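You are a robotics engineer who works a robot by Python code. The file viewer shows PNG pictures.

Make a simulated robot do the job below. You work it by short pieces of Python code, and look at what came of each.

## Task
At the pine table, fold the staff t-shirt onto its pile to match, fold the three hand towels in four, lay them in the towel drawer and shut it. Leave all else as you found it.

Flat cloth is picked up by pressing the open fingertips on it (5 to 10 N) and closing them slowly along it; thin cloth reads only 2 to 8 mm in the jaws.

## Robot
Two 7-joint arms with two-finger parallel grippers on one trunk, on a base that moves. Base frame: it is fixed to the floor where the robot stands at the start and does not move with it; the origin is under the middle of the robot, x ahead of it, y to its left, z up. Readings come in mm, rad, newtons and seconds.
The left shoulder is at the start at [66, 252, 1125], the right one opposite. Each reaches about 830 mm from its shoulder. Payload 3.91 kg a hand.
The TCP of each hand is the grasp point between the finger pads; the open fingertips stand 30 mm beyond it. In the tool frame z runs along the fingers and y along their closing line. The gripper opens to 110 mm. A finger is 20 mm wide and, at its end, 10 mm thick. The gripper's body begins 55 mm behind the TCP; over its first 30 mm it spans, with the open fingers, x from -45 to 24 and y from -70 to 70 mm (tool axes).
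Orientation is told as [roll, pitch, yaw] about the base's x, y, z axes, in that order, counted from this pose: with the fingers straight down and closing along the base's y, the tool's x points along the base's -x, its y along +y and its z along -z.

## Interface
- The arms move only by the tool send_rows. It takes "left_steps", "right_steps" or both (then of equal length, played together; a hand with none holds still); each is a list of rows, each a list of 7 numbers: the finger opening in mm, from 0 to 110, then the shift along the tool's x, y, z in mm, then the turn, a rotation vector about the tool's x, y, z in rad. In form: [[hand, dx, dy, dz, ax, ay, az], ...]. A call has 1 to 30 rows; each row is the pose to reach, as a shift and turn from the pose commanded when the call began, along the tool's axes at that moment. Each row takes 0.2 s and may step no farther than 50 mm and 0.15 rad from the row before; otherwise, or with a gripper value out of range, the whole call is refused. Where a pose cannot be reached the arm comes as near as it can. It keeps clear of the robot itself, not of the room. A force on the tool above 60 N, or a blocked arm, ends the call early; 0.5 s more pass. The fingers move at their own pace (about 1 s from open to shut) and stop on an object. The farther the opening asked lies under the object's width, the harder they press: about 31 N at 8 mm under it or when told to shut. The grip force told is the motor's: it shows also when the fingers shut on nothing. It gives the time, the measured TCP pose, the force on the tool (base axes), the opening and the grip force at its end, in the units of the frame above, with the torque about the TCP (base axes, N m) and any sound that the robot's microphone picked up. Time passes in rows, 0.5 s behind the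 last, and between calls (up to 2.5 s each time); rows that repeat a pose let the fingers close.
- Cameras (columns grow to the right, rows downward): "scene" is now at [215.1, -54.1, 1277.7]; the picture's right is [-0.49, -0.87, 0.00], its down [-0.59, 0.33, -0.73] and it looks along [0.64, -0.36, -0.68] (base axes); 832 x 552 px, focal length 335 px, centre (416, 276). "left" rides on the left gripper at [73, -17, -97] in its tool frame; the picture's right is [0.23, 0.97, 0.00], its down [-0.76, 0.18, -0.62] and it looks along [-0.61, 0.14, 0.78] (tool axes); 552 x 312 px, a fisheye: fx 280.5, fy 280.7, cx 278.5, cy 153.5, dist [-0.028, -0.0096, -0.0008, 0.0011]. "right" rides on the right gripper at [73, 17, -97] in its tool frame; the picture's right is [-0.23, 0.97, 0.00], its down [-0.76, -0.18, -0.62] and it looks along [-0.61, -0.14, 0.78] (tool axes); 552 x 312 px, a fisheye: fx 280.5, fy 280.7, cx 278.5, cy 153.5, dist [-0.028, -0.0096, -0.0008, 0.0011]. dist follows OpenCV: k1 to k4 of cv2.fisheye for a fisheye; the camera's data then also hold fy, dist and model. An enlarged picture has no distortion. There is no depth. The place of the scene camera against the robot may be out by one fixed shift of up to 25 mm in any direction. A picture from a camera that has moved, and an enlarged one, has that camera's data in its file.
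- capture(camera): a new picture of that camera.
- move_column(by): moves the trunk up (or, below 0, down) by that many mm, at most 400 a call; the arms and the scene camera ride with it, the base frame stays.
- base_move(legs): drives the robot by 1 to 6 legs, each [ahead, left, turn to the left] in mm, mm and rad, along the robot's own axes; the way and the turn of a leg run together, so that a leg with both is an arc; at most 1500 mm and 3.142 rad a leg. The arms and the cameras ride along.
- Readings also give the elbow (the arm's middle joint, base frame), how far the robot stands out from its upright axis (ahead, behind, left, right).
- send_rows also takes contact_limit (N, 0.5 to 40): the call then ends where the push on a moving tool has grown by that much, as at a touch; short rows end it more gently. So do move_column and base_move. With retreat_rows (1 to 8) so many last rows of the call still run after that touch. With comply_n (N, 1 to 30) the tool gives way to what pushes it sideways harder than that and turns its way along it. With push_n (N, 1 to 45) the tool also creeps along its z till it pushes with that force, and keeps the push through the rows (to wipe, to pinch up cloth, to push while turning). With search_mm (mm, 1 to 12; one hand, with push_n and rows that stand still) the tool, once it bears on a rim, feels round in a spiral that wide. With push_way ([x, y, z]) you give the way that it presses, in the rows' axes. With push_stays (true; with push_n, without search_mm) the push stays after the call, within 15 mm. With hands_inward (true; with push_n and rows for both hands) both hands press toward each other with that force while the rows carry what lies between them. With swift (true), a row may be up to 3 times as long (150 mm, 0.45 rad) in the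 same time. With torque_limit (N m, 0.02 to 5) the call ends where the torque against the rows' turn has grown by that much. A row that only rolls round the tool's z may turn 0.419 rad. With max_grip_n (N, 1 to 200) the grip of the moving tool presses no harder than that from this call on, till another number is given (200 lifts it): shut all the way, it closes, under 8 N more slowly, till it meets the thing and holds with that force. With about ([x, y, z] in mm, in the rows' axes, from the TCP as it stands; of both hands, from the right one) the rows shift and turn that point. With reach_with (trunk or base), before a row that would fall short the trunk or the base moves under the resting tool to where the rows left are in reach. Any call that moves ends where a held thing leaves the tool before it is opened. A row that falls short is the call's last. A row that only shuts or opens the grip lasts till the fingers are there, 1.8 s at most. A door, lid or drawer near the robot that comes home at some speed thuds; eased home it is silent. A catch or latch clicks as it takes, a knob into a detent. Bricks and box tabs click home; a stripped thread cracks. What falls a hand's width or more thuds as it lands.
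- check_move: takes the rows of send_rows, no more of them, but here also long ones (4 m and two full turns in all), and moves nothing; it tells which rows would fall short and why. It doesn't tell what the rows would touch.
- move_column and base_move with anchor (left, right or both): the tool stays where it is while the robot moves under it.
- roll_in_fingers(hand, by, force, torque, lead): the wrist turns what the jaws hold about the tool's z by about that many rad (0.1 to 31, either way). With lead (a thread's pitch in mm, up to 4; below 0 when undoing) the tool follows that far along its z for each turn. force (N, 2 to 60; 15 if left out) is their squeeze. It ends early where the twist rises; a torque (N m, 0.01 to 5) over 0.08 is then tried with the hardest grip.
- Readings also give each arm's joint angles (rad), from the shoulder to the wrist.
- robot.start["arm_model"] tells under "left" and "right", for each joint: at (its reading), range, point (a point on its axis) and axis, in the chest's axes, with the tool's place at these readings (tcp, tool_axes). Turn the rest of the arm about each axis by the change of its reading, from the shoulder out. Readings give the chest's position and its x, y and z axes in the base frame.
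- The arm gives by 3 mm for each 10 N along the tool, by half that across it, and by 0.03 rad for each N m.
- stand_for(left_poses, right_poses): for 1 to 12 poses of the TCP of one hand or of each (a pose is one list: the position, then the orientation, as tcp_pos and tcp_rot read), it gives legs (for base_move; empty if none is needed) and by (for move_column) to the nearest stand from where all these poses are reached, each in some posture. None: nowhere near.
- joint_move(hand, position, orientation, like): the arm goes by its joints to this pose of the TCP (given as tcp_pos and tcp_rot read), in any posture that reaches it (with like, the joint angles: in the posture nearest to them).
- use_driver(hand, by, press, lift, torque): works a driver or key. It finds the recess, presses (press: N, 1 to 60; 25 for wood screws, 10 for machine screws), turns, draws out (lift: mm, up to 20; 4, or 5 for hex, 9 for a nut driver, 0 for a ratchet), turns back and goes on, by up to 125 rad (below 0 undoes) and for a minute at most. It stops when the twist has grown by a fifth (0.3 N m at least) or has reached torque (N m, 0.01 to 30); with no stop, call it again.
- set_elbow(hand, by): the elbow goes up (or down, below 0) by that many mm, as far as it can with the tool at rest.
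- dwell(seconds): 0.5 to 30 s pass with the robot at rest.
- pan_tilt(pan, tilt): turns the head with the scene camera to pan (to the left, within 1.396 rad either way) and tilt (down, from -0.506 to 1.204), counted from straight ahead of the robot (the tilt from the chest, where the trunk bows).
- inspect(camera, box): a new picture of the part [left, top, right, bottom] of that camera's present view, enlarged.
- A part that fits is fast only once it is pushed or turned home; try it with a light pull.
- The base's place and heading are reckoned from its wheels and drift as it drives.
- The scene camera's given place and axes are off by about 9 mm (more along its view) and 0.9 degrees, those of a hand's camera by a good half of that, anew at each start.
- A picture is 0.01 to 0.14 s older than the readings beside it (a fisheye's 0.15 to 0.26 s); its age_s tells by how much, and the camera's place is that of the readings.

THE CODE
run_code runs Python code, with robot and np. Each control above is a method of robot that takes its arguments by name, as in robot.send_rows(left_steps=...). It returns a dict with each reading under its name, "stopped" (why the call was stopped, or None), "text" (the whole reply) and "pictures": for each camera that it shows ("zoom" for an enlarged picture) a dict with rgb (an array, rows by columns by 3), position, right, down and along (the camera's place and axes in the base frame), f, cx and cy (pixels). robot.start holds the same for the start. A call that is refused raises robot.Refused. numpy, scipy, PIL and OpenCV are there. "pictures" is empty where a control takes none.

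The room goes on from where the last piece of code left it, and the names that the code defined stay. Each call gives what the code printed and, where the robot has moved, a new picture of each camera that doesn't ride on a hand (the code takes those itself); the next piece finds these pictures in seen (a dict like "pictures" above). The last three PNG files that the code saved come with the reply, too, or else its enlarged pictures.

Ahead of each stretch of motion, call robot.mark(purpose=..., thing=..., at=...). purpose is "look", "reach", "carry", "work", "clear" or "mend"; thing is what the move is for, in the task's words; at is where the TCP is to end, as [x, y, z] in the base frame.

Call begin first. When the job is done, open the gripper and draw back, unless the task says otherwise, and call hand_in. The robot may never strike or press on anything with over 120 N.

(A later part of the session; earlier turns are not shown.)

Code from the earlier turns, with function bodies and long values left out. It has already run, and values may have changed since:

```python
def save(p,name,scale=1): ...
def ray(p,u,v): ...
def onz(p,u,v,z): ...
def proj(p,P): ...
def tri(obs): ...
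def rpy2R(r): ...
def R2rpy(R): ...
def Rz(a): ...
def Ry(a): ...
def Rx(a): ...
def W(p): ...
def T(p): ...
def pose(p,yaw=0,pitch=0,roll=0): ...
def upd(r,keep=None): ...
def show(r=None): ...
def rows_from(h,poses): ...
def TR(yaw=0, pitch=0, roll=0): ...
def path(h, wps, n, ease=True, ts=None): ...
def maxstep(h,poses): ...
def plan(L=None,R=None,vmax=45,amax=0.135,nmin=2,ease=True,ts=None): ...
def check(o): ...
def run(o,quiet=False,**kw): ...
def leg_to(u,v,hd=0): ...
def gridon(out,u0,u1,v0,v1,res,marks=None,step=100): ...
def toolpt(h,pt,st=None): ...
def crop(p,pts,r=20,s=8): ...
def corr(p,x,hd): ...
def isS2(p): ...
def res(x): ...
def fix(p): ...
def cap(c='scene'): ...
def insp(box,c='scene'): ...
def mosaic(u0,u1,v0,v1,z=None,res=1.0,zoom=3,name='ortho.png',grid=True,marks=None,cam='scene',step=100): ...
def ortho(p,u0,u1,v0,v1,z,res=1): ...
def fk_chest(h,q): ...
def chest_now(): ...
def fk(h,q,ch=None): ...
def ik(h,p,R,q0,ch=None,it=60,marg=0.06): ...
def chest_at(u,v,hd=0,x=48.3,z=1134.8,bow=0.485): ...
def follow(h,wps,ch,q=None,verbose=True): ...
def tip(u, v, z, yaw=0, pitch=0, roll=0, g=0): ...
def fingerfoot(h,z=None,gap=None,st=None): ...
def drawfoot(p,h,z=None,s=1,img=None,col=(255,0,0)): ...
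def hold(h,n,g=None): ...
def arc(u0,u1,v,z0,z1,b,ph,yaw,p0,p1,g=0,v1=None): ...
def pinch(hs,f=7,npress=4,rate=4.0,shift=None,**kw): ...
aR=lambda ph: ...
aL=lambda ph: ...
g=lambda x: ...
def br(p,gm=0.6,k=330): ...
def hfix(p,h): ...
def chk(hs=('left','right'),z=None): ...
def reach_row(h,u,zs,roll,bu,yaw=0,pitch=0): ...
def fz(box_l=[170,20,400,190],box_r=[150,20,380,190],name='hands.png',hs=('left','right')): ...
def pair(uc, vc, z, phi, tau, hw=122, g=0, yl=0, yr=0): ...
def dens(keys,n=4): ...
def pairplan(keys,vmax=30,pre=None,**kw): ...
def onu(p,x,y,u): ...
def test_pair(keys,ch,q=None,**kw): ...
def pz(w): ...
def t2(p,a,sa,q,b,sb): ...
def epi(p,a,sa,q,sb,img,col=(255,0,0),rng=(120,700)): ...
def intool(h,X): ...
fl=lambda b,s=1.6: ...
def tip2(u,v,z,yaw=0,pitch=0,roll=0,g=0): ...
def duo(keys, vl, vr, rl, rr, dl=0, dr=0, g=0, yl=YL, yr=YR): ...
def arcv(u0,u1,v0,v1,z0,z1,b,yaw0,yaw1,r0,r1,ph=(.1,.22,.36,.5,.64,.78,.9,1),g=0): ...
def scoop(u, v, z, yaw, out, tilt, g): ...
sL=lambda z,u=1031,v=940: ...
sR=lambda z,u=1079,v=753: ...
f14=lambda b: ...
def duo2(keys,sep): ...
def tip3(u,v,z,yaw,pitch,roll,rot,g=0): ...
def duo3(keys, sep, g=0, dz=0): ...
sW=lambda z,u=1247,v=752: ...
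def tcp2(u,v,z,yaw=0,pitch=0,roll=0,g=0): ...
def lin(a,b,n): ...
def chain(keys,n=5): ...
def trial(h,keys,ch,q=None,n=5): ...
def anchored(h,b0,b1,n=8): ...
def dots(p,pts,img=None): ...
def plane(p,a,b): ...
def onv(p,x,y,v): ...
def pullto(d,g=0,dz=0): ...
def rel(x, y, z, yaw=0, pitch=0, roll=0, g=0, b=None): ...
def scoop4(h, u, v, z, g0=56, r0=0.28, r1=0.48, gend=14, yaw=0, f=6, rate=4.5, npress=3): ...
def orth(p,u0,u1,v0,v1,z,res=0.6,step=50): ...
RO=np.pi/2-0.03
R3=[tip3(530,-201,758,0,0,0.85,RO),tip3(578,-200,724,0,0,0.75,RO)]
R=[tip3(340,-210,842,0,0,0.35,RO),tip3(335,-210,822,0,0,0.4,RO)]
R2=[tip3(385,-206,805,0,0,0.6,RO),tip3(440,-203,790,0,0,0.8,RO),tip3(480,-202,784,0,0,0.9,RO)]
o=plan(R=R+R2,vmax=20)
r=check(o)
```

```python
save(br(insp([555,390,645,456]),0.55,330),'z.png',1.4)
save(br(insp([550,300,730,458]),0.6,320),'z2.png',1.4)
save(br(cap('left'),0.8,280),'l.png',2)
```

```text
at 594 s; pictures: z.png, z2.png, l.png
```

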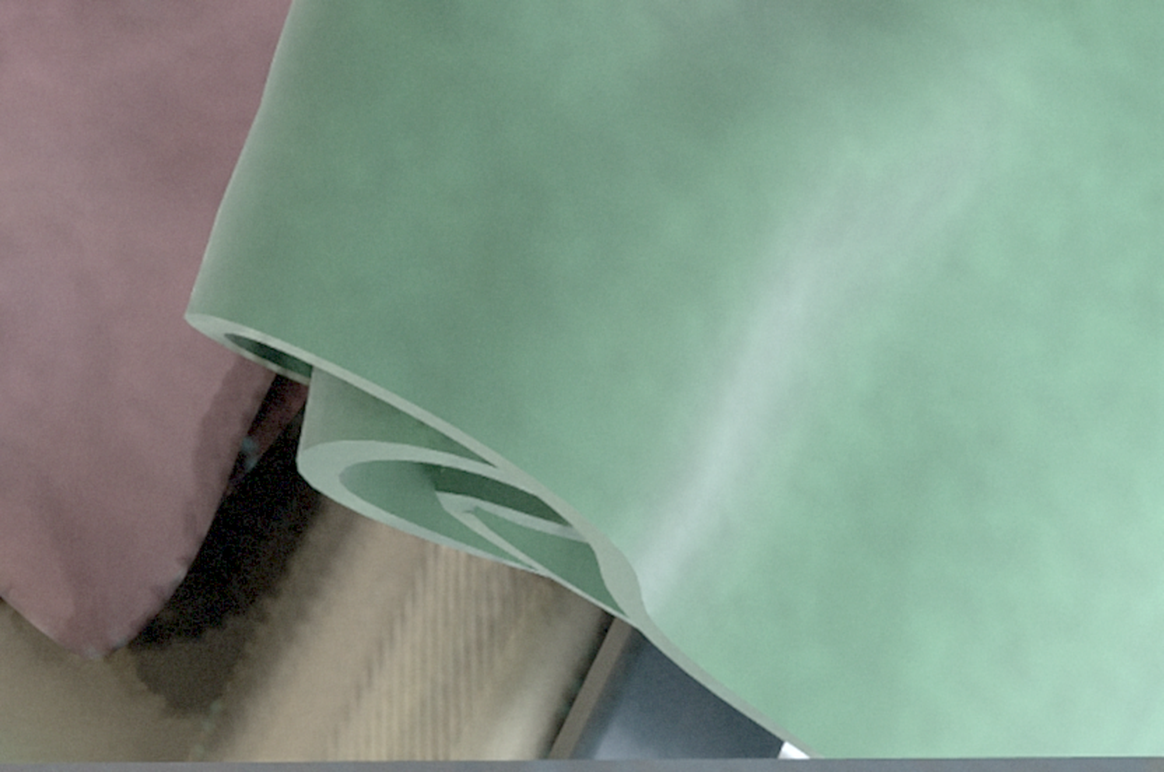

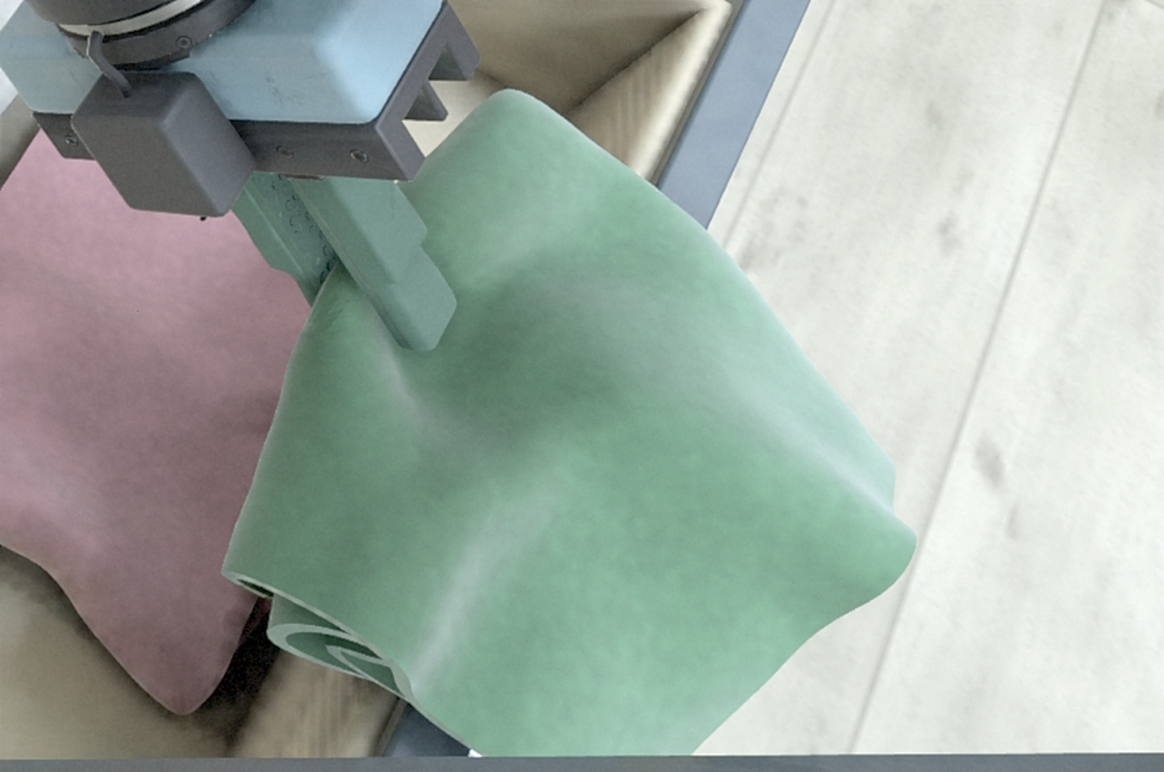

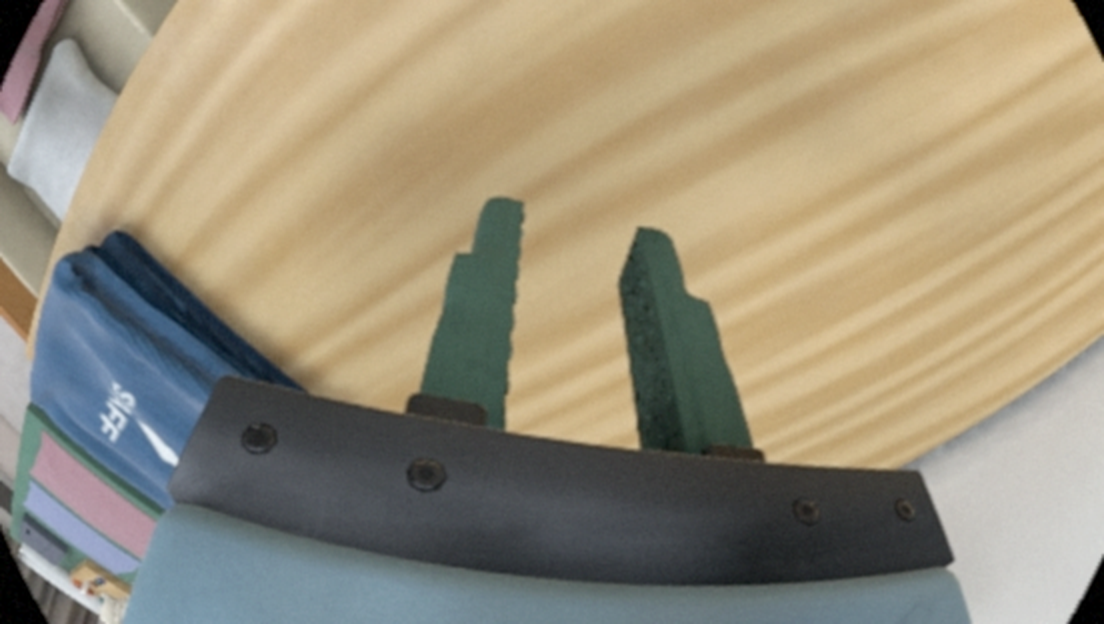

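```python
R=[tip3(495,-200,850,0,0,0.6,RO),tip3(540,-180,940,0,0,0.2,RO-0.3),tip3(620,-150,1000,0,0,0,RO-0.85)]
o=plan(R=R,vmax=32)
r=check(o)
if 'every row' in r['text']:
    robot.mark(purpose='mend',thing='green hand towel',at=[float(x) for x in tip(930,150,815)[0]])
    run(o,quiet=True)
    r=robot.base_move(legs=[leg_to(460,255,0)]);upd(r);show(r)
    c=proj(cap(),toolpt('right',[0,0,70]))[0]
    save(np.hstack([br(insp([90,0,460,260],'right'),0.8,270),br(insp([c[0]-150,c[1]-100,c[0]+150,c[1]+100]),0.7,290)[:552]]),'z.png')
```

```text
14 rows: every row is in reach
t 600.6 stopped None sound []
left T [ 825.9  635.9 1000.5] rpy [ 0.003 -0.002 -0.006] F [-0.2 -0.2  0.7] gap 29.2 gf 0.1 elb [ 592.  833. 1146.] q [ 2.36  1.46 -1.68  2.24  1.71 -1.7   0.8 ]
right T [ 854.7  140.5 1030.2] rpy [0.002 0.002 1.563] F [-1.4  0.  -0.6] gap 10.0 gf 28.7 elb [ 789. -159. 1241.] q [ 2.46  0.58 -1.73  2.08  1.9  -1.47 -0.12]
base T [456. 256.] hd -0.015 chest [ 503.  254. 1138.] bow 0.479 out [460.0, 290.0, 650.0, 480.0] travel [-393.0, 121.0]
at 601 s; pictures: scene, z.png
```

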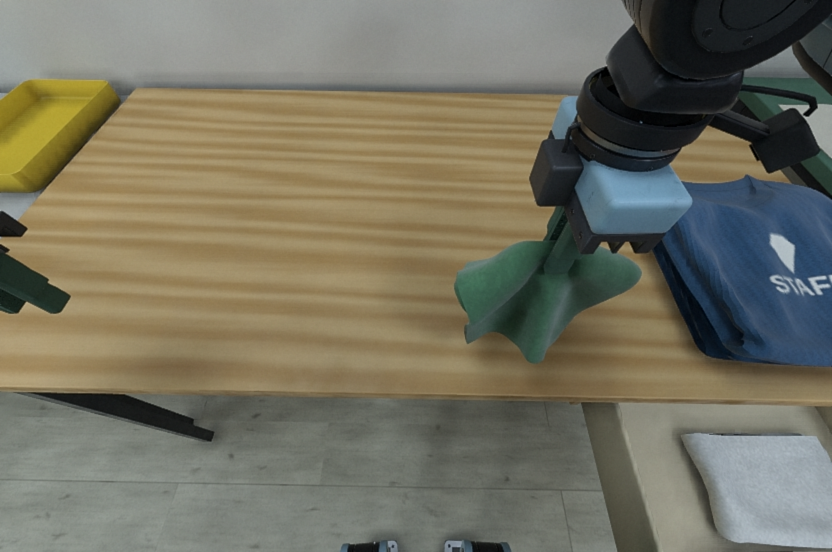

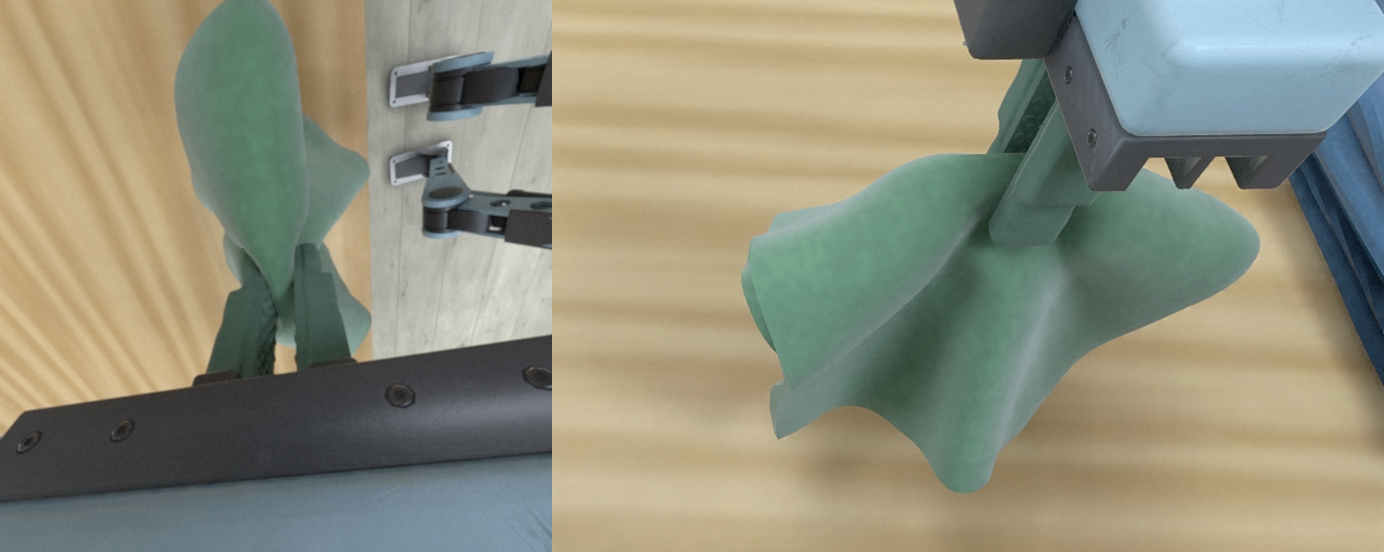

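```python
RO=np.pi/2
R=[tip3(1040,170,990,0,0,-0.3,RO),tip3(1165,200,955,0,0,-0.5,RO),tip3(1160,200,920,0,0,-0.55,RO),tip3(1105,200,865,0,0,-0.65,RO),tip3(1050,200,832,0,0,-0.7,RO),tip3(990,200,818,0,0,-0.7,RO)]
o=plan(R=R,vmax=30,ts=np.array([5,9,11,15,18,22.]))
r=check(o)
if 'every row' in r['text']:
    run(o)
    c=proj(cap(),toolpt('right',[0,0,70]))[0]
    save(np.hstack([br(insp([90,0,460,260],'right'),0.8,270),br(insp([c[0]-120,c[1]-80,c[0]+120,c[1]+80]),0.7,290)[:552]]),'z.png')
```

```text
36 rows: every row is in reach
t 609.6 stopped None sound []
left T [ 825.8  636.2 1000.4] rpy [ 0.003 -0.002 -0.006] F [-0.2  0.   0.5] gap 29.2 gf 0.0 elb [ 593.  833. 1147.] q [ 2.35  1.46 -1.69  2.24  1.71 -1.7   0.79]
right T [970.4 200.  841.2] rpy [-0.697  0.002  1.575] F [-0.8 -0.2  0.8] gap 9.2 gf 26.5 elb [ 843.  -73. 1131.] q [ 2.1   0.3  -2.08  1.94  0.69 -1.27  0.38]
base T [456. 256.] hd -0.015 chest [ 503.  255. 1139.] bow 0.478 out [540.0, 290.0, 650.0, 390.0] travel [-393.0, 121.0]
at 610 s; pictures: scene, z.png
```

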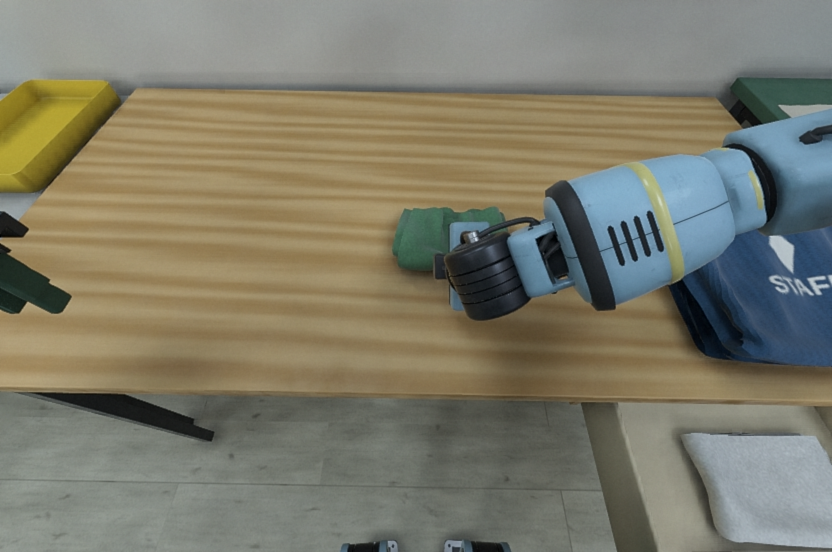

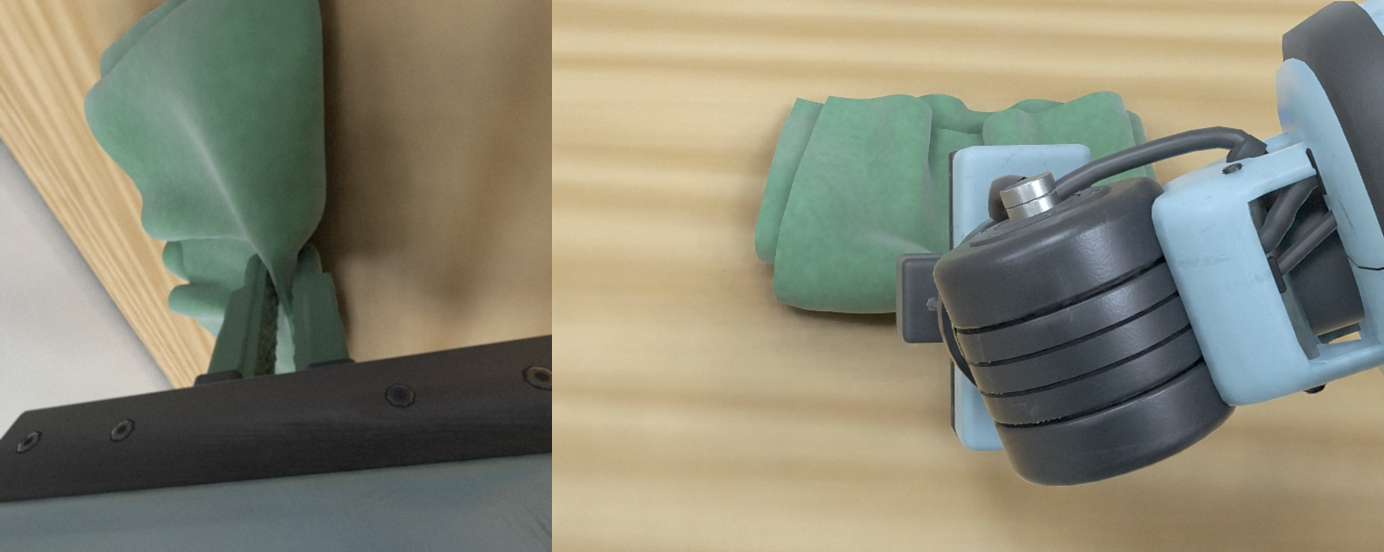

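```python
c0=T(toolpt('right',[0,0,30]));print(c0.round(1))
R=[tip3(c0[0],200,c0[2]+4,0,0,-0.7,RO,26),tip3(c0[0]-14,200,c0[2]+8,0,0,-0.66,RO,30),tip3(c0[0]-46,198,c0[2]+30,0,0,-0.55,RO,32),tip3(935,120,905,0,0,-0.25,RO-0.3,40),tip3(980,20,920,0,0,0,RO-0.6,50)]
o=plan(R=R,vmax=34,ts=np.array([3,4.5,6.5,10,14.]),ease=False,nmin=14)
r=check(o)
if 'every row' in r['text']:
    run(o)
    mosaic(880,1200,20,400,z=815,res=0.4,step=50,zoom=4)
    c=proj(cap(),W([1035,200,815]))[0]
    save(br(insp([c[0]-75,c[1]-50,c[0]+75,c[1]+50]),0.6,320),'z.png',1.4)
    save(br(cap('right'),0.8,280),'r.png',2)
```

```text
[989.7 200.1 818.2]
14 rows: every row is in reach
t 613.1 stopped None sound []
left T [ 825.8  636.3 1000.4] rpy [ 0.003 -0.002 -0.006] F [ 0.3 -0.2  0.5] gap 29.2 gf 0.1 elb [ 593.  833. 1146.] q [ 2.36  1.46 -1.68  2.24  1.71 -1.7   0.8 ]
right T [980.4  20.3 950.1] rpy [ 0.001 -0.005  0.97 ] F [-1.   0.1  0. ] gap 50.8 gf 0.1 elb [ 774. -208. 1179.] q [ 2.27  0.75 -1.84  1.73  1.71 -1.43 -0.04]
base T [456. 256.] hd -0.015 chest [ 504.  255. 1139.] bow 0.479 out [580.0, 290.0, 650.0, 530.0] travel [-393.0, 121.0]
at 613 s; pictures: scene, ortho.png, z.png, r.png
```

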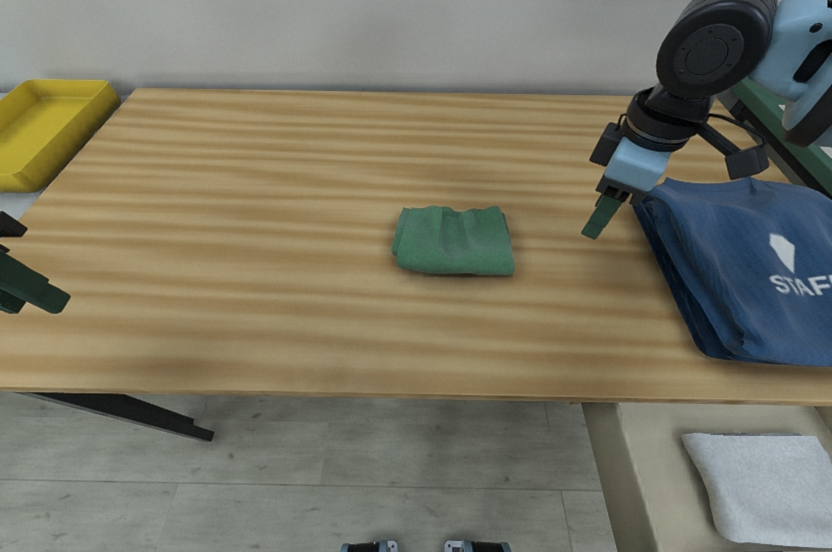

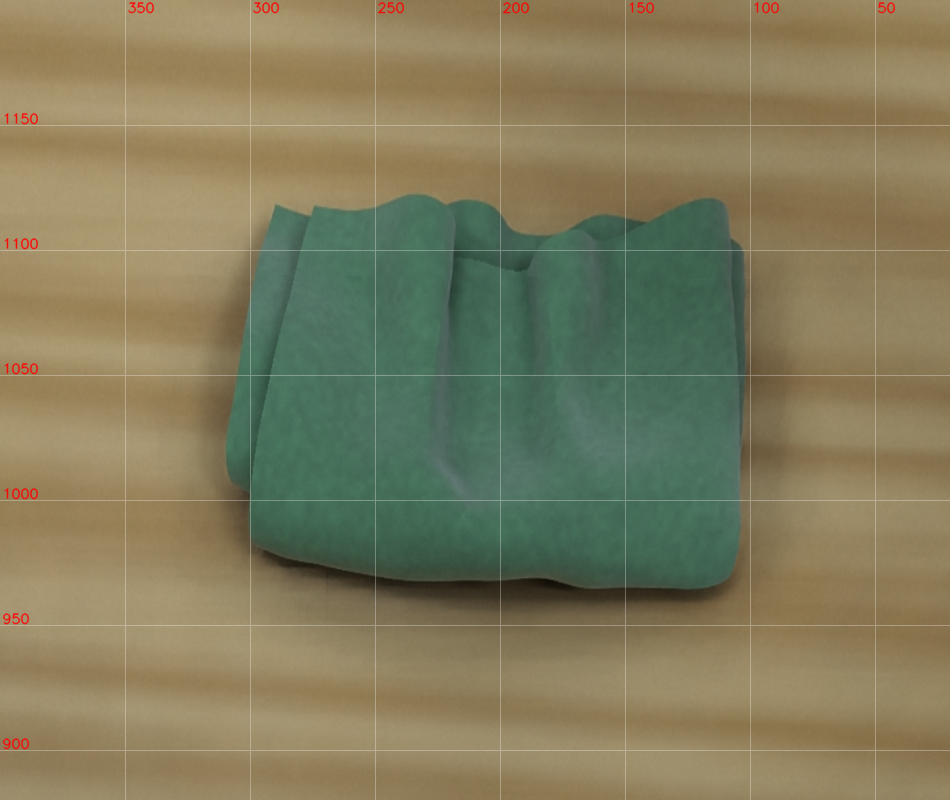

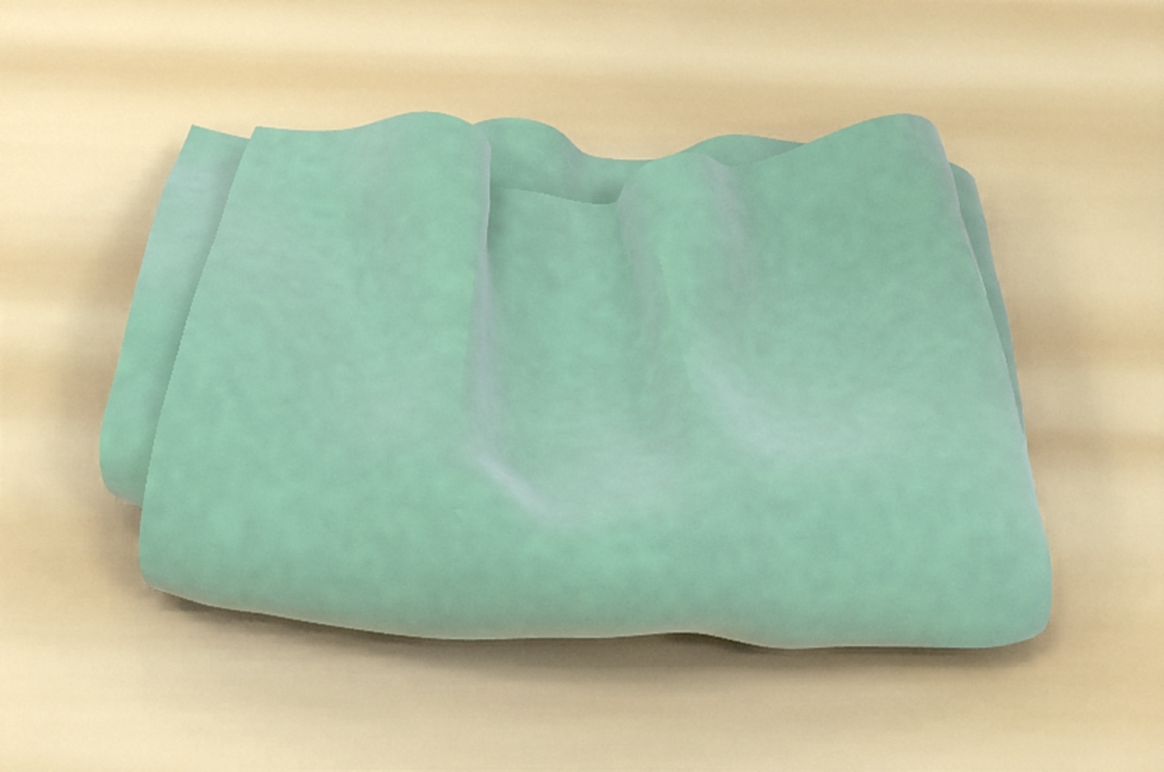

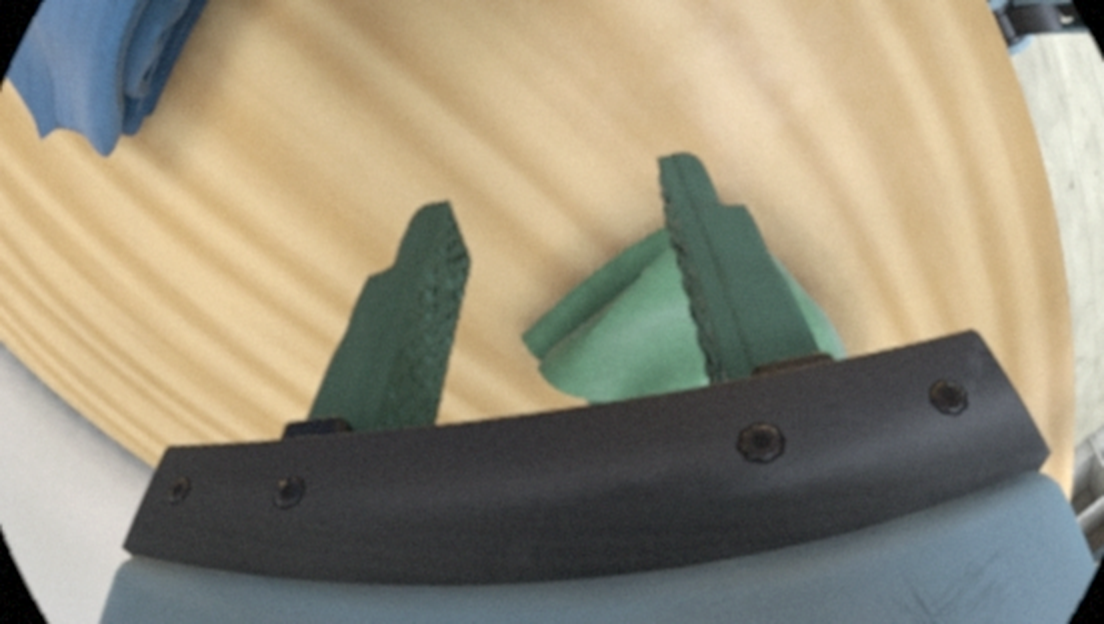

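```python
def scoop4m(h,u,v,z,g0=56,r0=0.28,r1=0.48,gend=14,yaw=0,rate=4.5,npress=3):
    # mirror of scoop4: the outer finger is on the -v side
    e=-np.array([-np.sin(yaw),np.cos(yaw),0.])
    inner=np.array([u,v,z],float)-g0/2*(e*np.cos(r0)-np.array([0,0,np.sin(r0)]))
    n=int(np.ceil((g0-12.5)/rate));rows=[]
    for g in [g0]*npress+list(np.linspace(g0,12.5,n+1)[1:])+[0,0]:
        ge=max(g,gend);r_=r0+(r1-r0)*(g0-ge)/(g0-gend)
        c=inner+ge/2*(e*np.cos(r_)-np.array([0,0,np.sin(r_)]))
        rows.append(tip3(*c,0,0,r_,yaw,g))
    return {h:rows}
pL=hfix(cap('left'),'left');cL=proj(pL,W([1040,280,815]))[0];print(cL)
R=[tip3(1025,100,885,0,0,0.2,0.3,58),tip3(1037,126,860,0,0,0.28,0,60),tip3(1037,126,838,0,0,0.28,0,60)]
o=plan(R=R,vmax=35)
r=check({'right':o['right']+scoop4m('right',1037,126,817,g0=60)['right']})
if 'every row' in r['text']:
    robot.mark(purpose='reach',thing='green hand towel',at=[float(x) for x in tip(1037,126,817)[0]])
    run(o);chk(('right',),808)
    if 0<cL[0]<552: save(br(insp([max(cL[0]-45,0),max(cL[1]-45,0),cL[0]+45,cL[1]+45],'left'),0.7,290),'l.png',1.6)
```

```text
[ 49.44154094 148.85973466]
27 rows: every row is in reach
t 615.7 stopped None sound []
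left T [ 826.   636.2 1000.4] rpy [ 0.003 -0.002 -0.006] F [-0.1 -0.1  0.1] gap 29.2 gf 0.0 elb [ 592.  833. 1145.] q [ 2.36  1.46 -1.68  2.24  1.72 -1.7   0.8 ]
right T [1037.3  118.5  866.4] rpy [0.279 0.002 0.002] F [-1.5 -0.   0. ] gap 59.6 gf 0.1 elb [ 821. -140. 1123.] q [ 2.06  0.52 -1.83  1.4   1.83 -1.12  0.79]
base T [456. 256.] hd -0.015 chest [ 504.  255. 1138.] bow 0.48 out [640.0, 290.0, 650.0, 470.0] travel [-393.0, 121.0]
at 616 s; pictures: scene, chk.png, l.png
```

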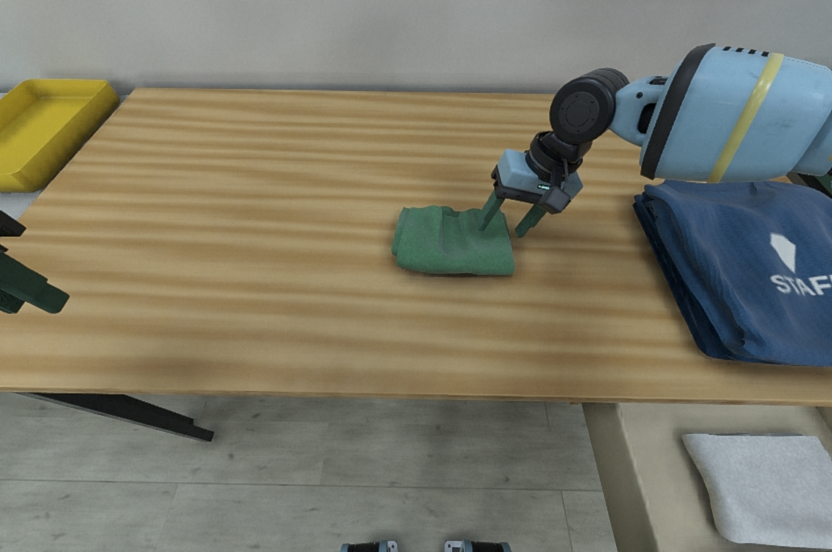

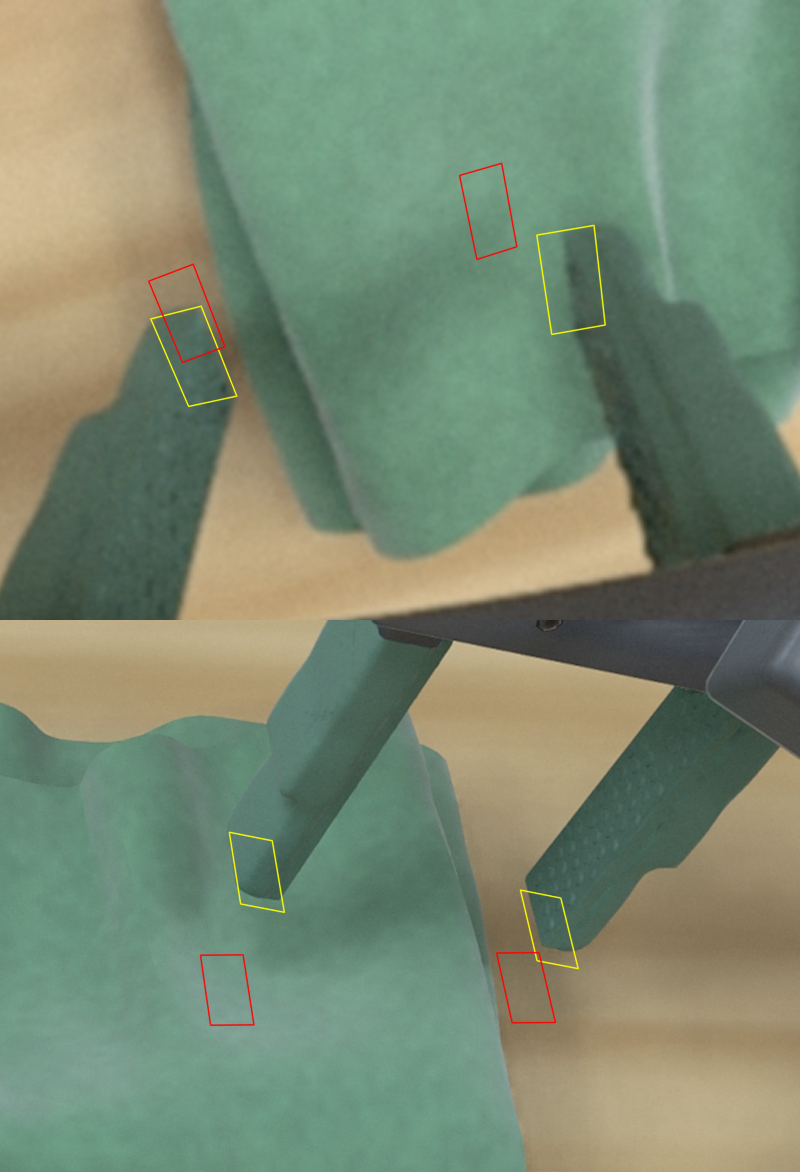

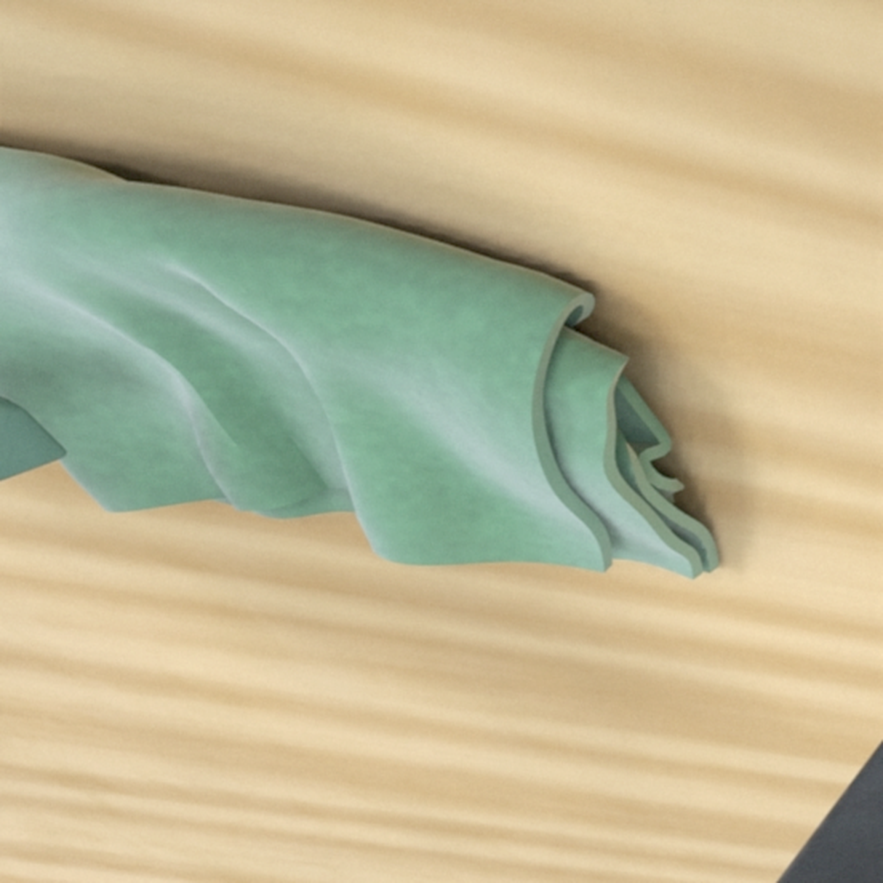

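```python
q=insp([50,125,90,170],'left');save(br(q,0.55,330),'l.png',2)
```

```text
at 616 s; pictures: l.png
```

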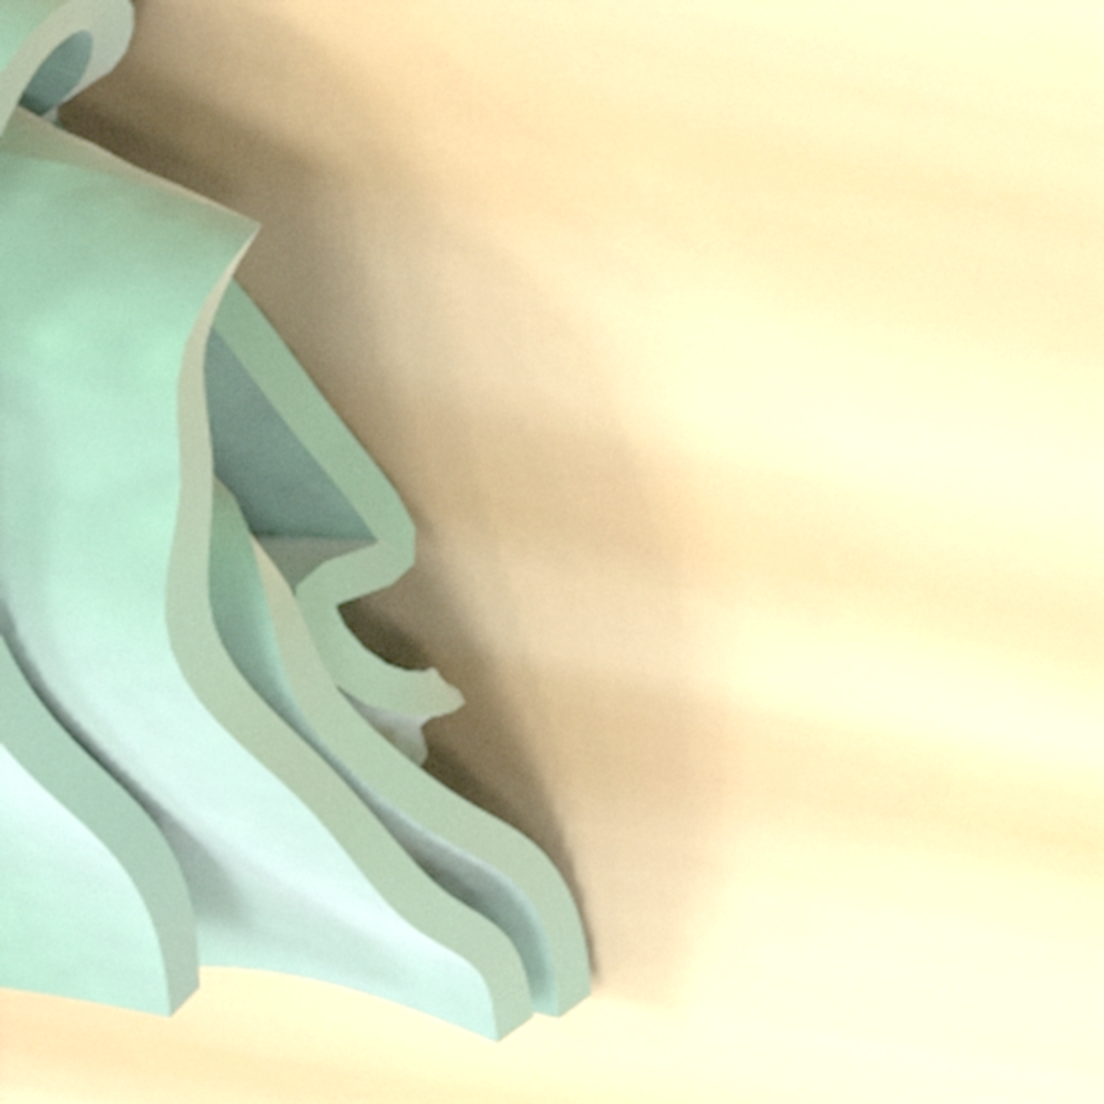

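```python
run(plan(R=[tip3(1038,125,817,0,0,0.28,0,60)],vmax=8),quiet=True)
r=run(scoop4m('right',1038,125,817,g0=60),push_n=6,max_grip_n=30)
c0=T(toolpt('right',[0,0,30]));print(c0.round(1))
c=proj(cap(),toolpt('right',[0,0,30]))[0]
save(np.hstack([br(insp([150,20,380,190],'right'),0.8,270),br(insp([c[0]-100,c[1]-55,c[0]+70,c[1]+58]),0.7,290)[:552]]),'z.png')
```

```text
t 620.8 stopped None sound []
left T [ 825.6  636.1 1000.5] rpy [ 0.003 -0.002 -0.006] F [ 0.1 -0.1  0.4] gap 29.2 gf 0.0 elb [ 592.  833. 1145.] q [ 2.36  1.46 -1.68  2.24  1.72 -1.7   0.8 ]
right T [1038.3  138.9  838.1] rpy [ 0.48  -0.005 -0.001] F [-0.5 -2.   4.9] gap 12.8 gf 28.5 elb [ 814. -147. 1083.] q [ 1.92  0.54 -1.73  1.36  1.88 -0.99  0.67]
base T [456. 256.] hd -0.015 chest [ 504.  255. 1138.] bow 0.48 out [640.0, 290.0, 650.0, 470.0] travel [-393.0, 121.0]
[1038.4  152.8  811.5]
at 621 s; pictures: scene, z.png
```

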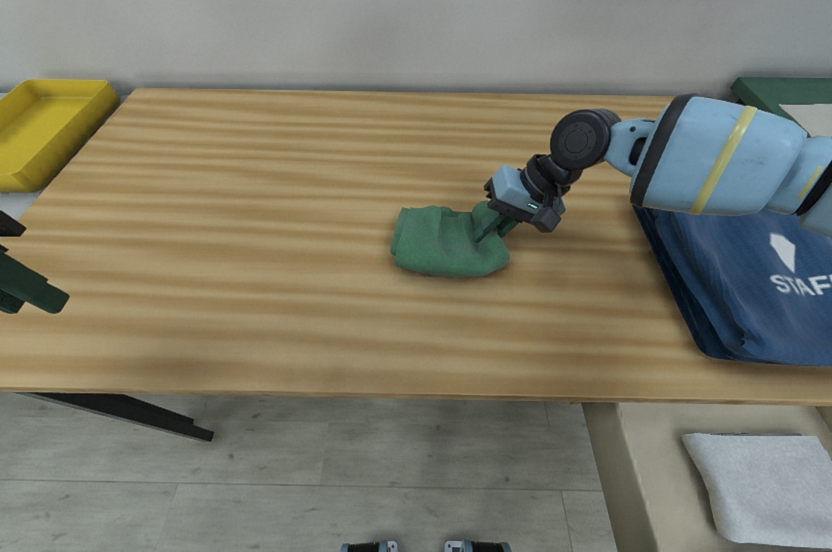

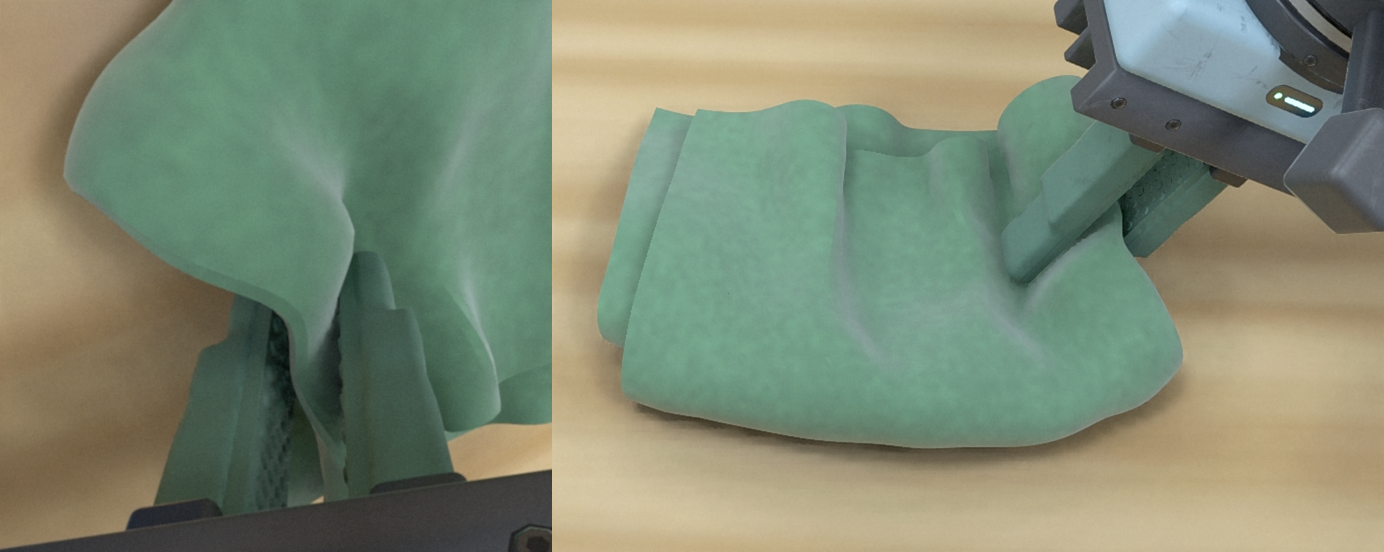

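```python
robot.mark(purpose='carry',thing='green hand towel',at=[float(x) for x in tip(685,-190,712)[0]])
R=[tip3(1038,c0[1]+9,850,0,0,0.45,0),tip3(1036,c0[1]+48,925,0,0,0.3,0),tip3(1025,c0[1]+95,995,0,0,0.12,0),tip3(965,c0[1]+100,1050,0,0,0,0)]
o=plan(R=R,vmax=26)
r=check(o)
if 'every row' in r['text']:
    run(o)
    c=proj(cap(),toolpt('right',[0,0,110]))[0]
    pL=hfix(cap('left'),'left');cL=proj(pL,toolpt('right',[0,0,170]))[0];print(cL)
    save(np.hstack([br(insp([90,0,460,260],'right'),0.8,270),br(insp([c[0]-140,c[1]-95,c[0]+140,c[1]+92]),0.7,290)[:552]]),'z.png')
    save(br(pL,0.8,280),'l.png',2)
```

```text
16 rows: every row is in reach
t 624.5 stopped None sound []
left T [ 825.8  636.2 1000.5] rpy [ 0.003 -0.002 -0.006] F [ 0.1 -0.3  0.4] gap 29.2 gf 0.1 elb [ 592.  833. 1146.] q [ 2.36  1.46 -1.68  2.24  1.72 -1.7   0.8 ]
right T [ 965.9  253.1 1077.8] rpy [-0.002  0.005  0.004] F [-1.   0.3 -0.7] gap 12.4 gf 26.8 elb [ 826.  -22. 1257.] q [ 2.46  0.15 -1.72  1.38  1.99 -1.57  1.18]
base T [456. 256.] hd -0.015 chest [ 504.  255. 1138.] bow 0.48 out [560.0, 290.0, 650.0, 340.0] travel [-393.0, 121.0]
[ -3.61441315 144.45719357]
at 627 s; pictures: scene, z.png, l.png
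```

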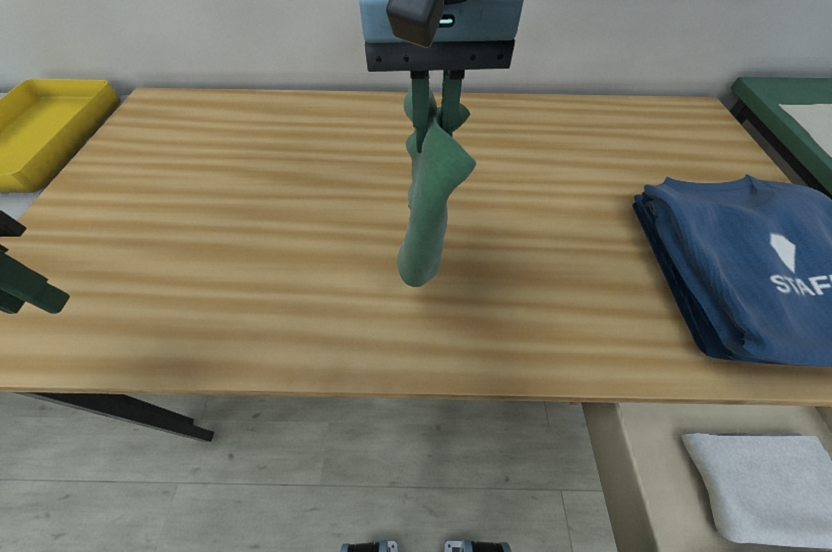

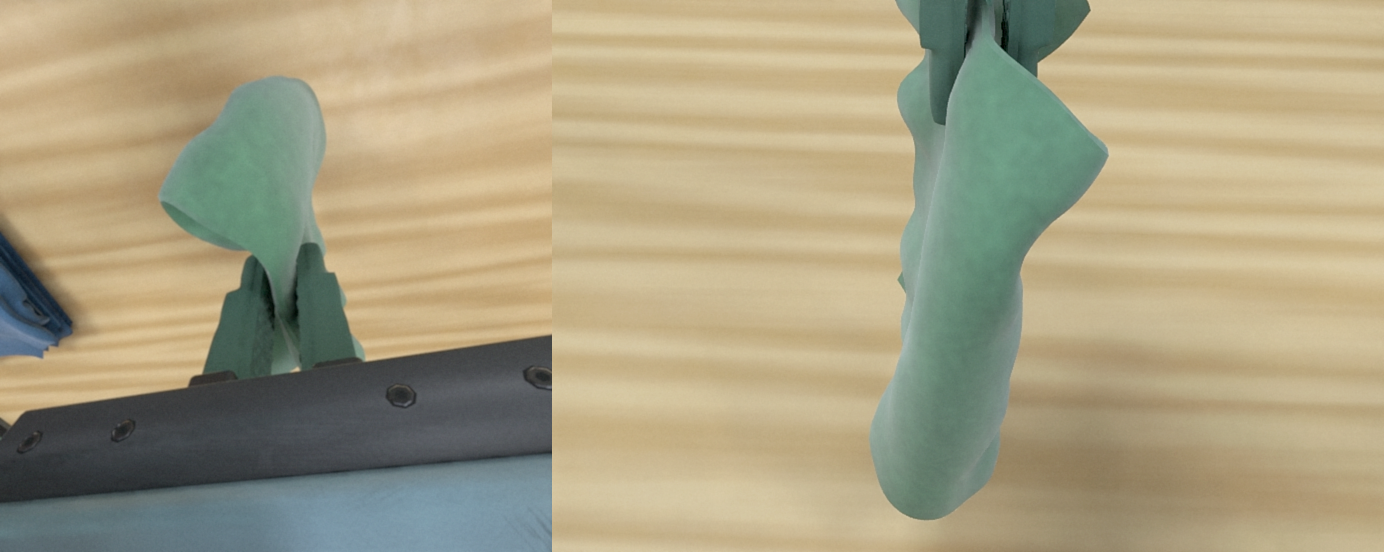

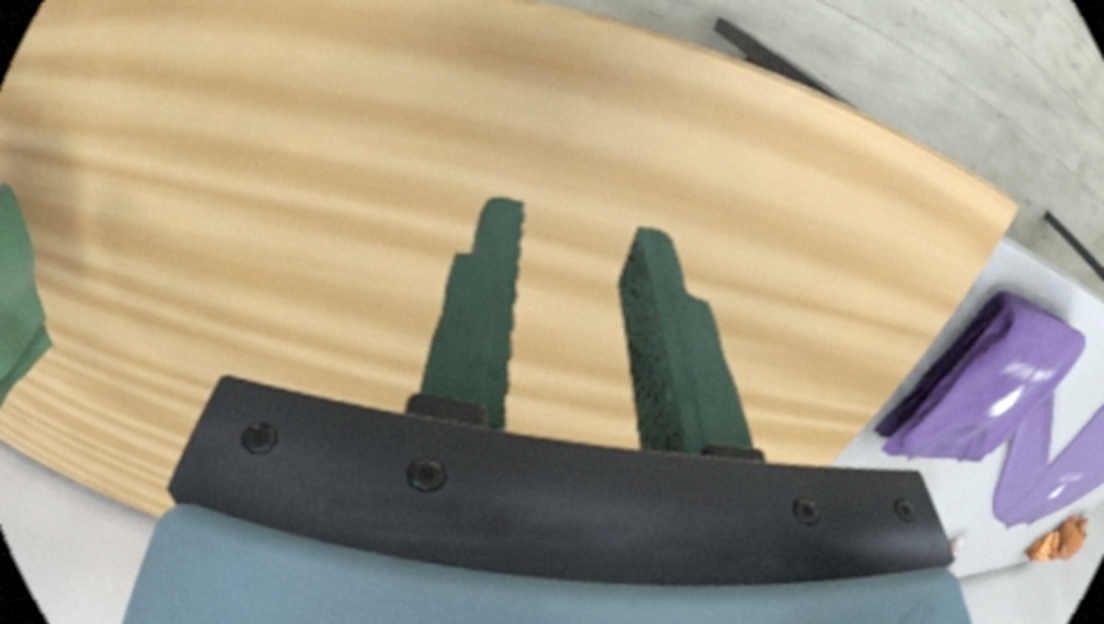

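```python
q=insp([0,70,60,230],'left');save(br(q,0.65,300),'l.png',1.8)
q=insp([0,120,30,200],'left');save(br(q,0.6,300),'l2.png',1.8)
save(br(insp([385,70,485,220]),0.6,320),'z.png',1.5)
```

```text
at 630 s; pictures: l.png, l2.png, z.png
```

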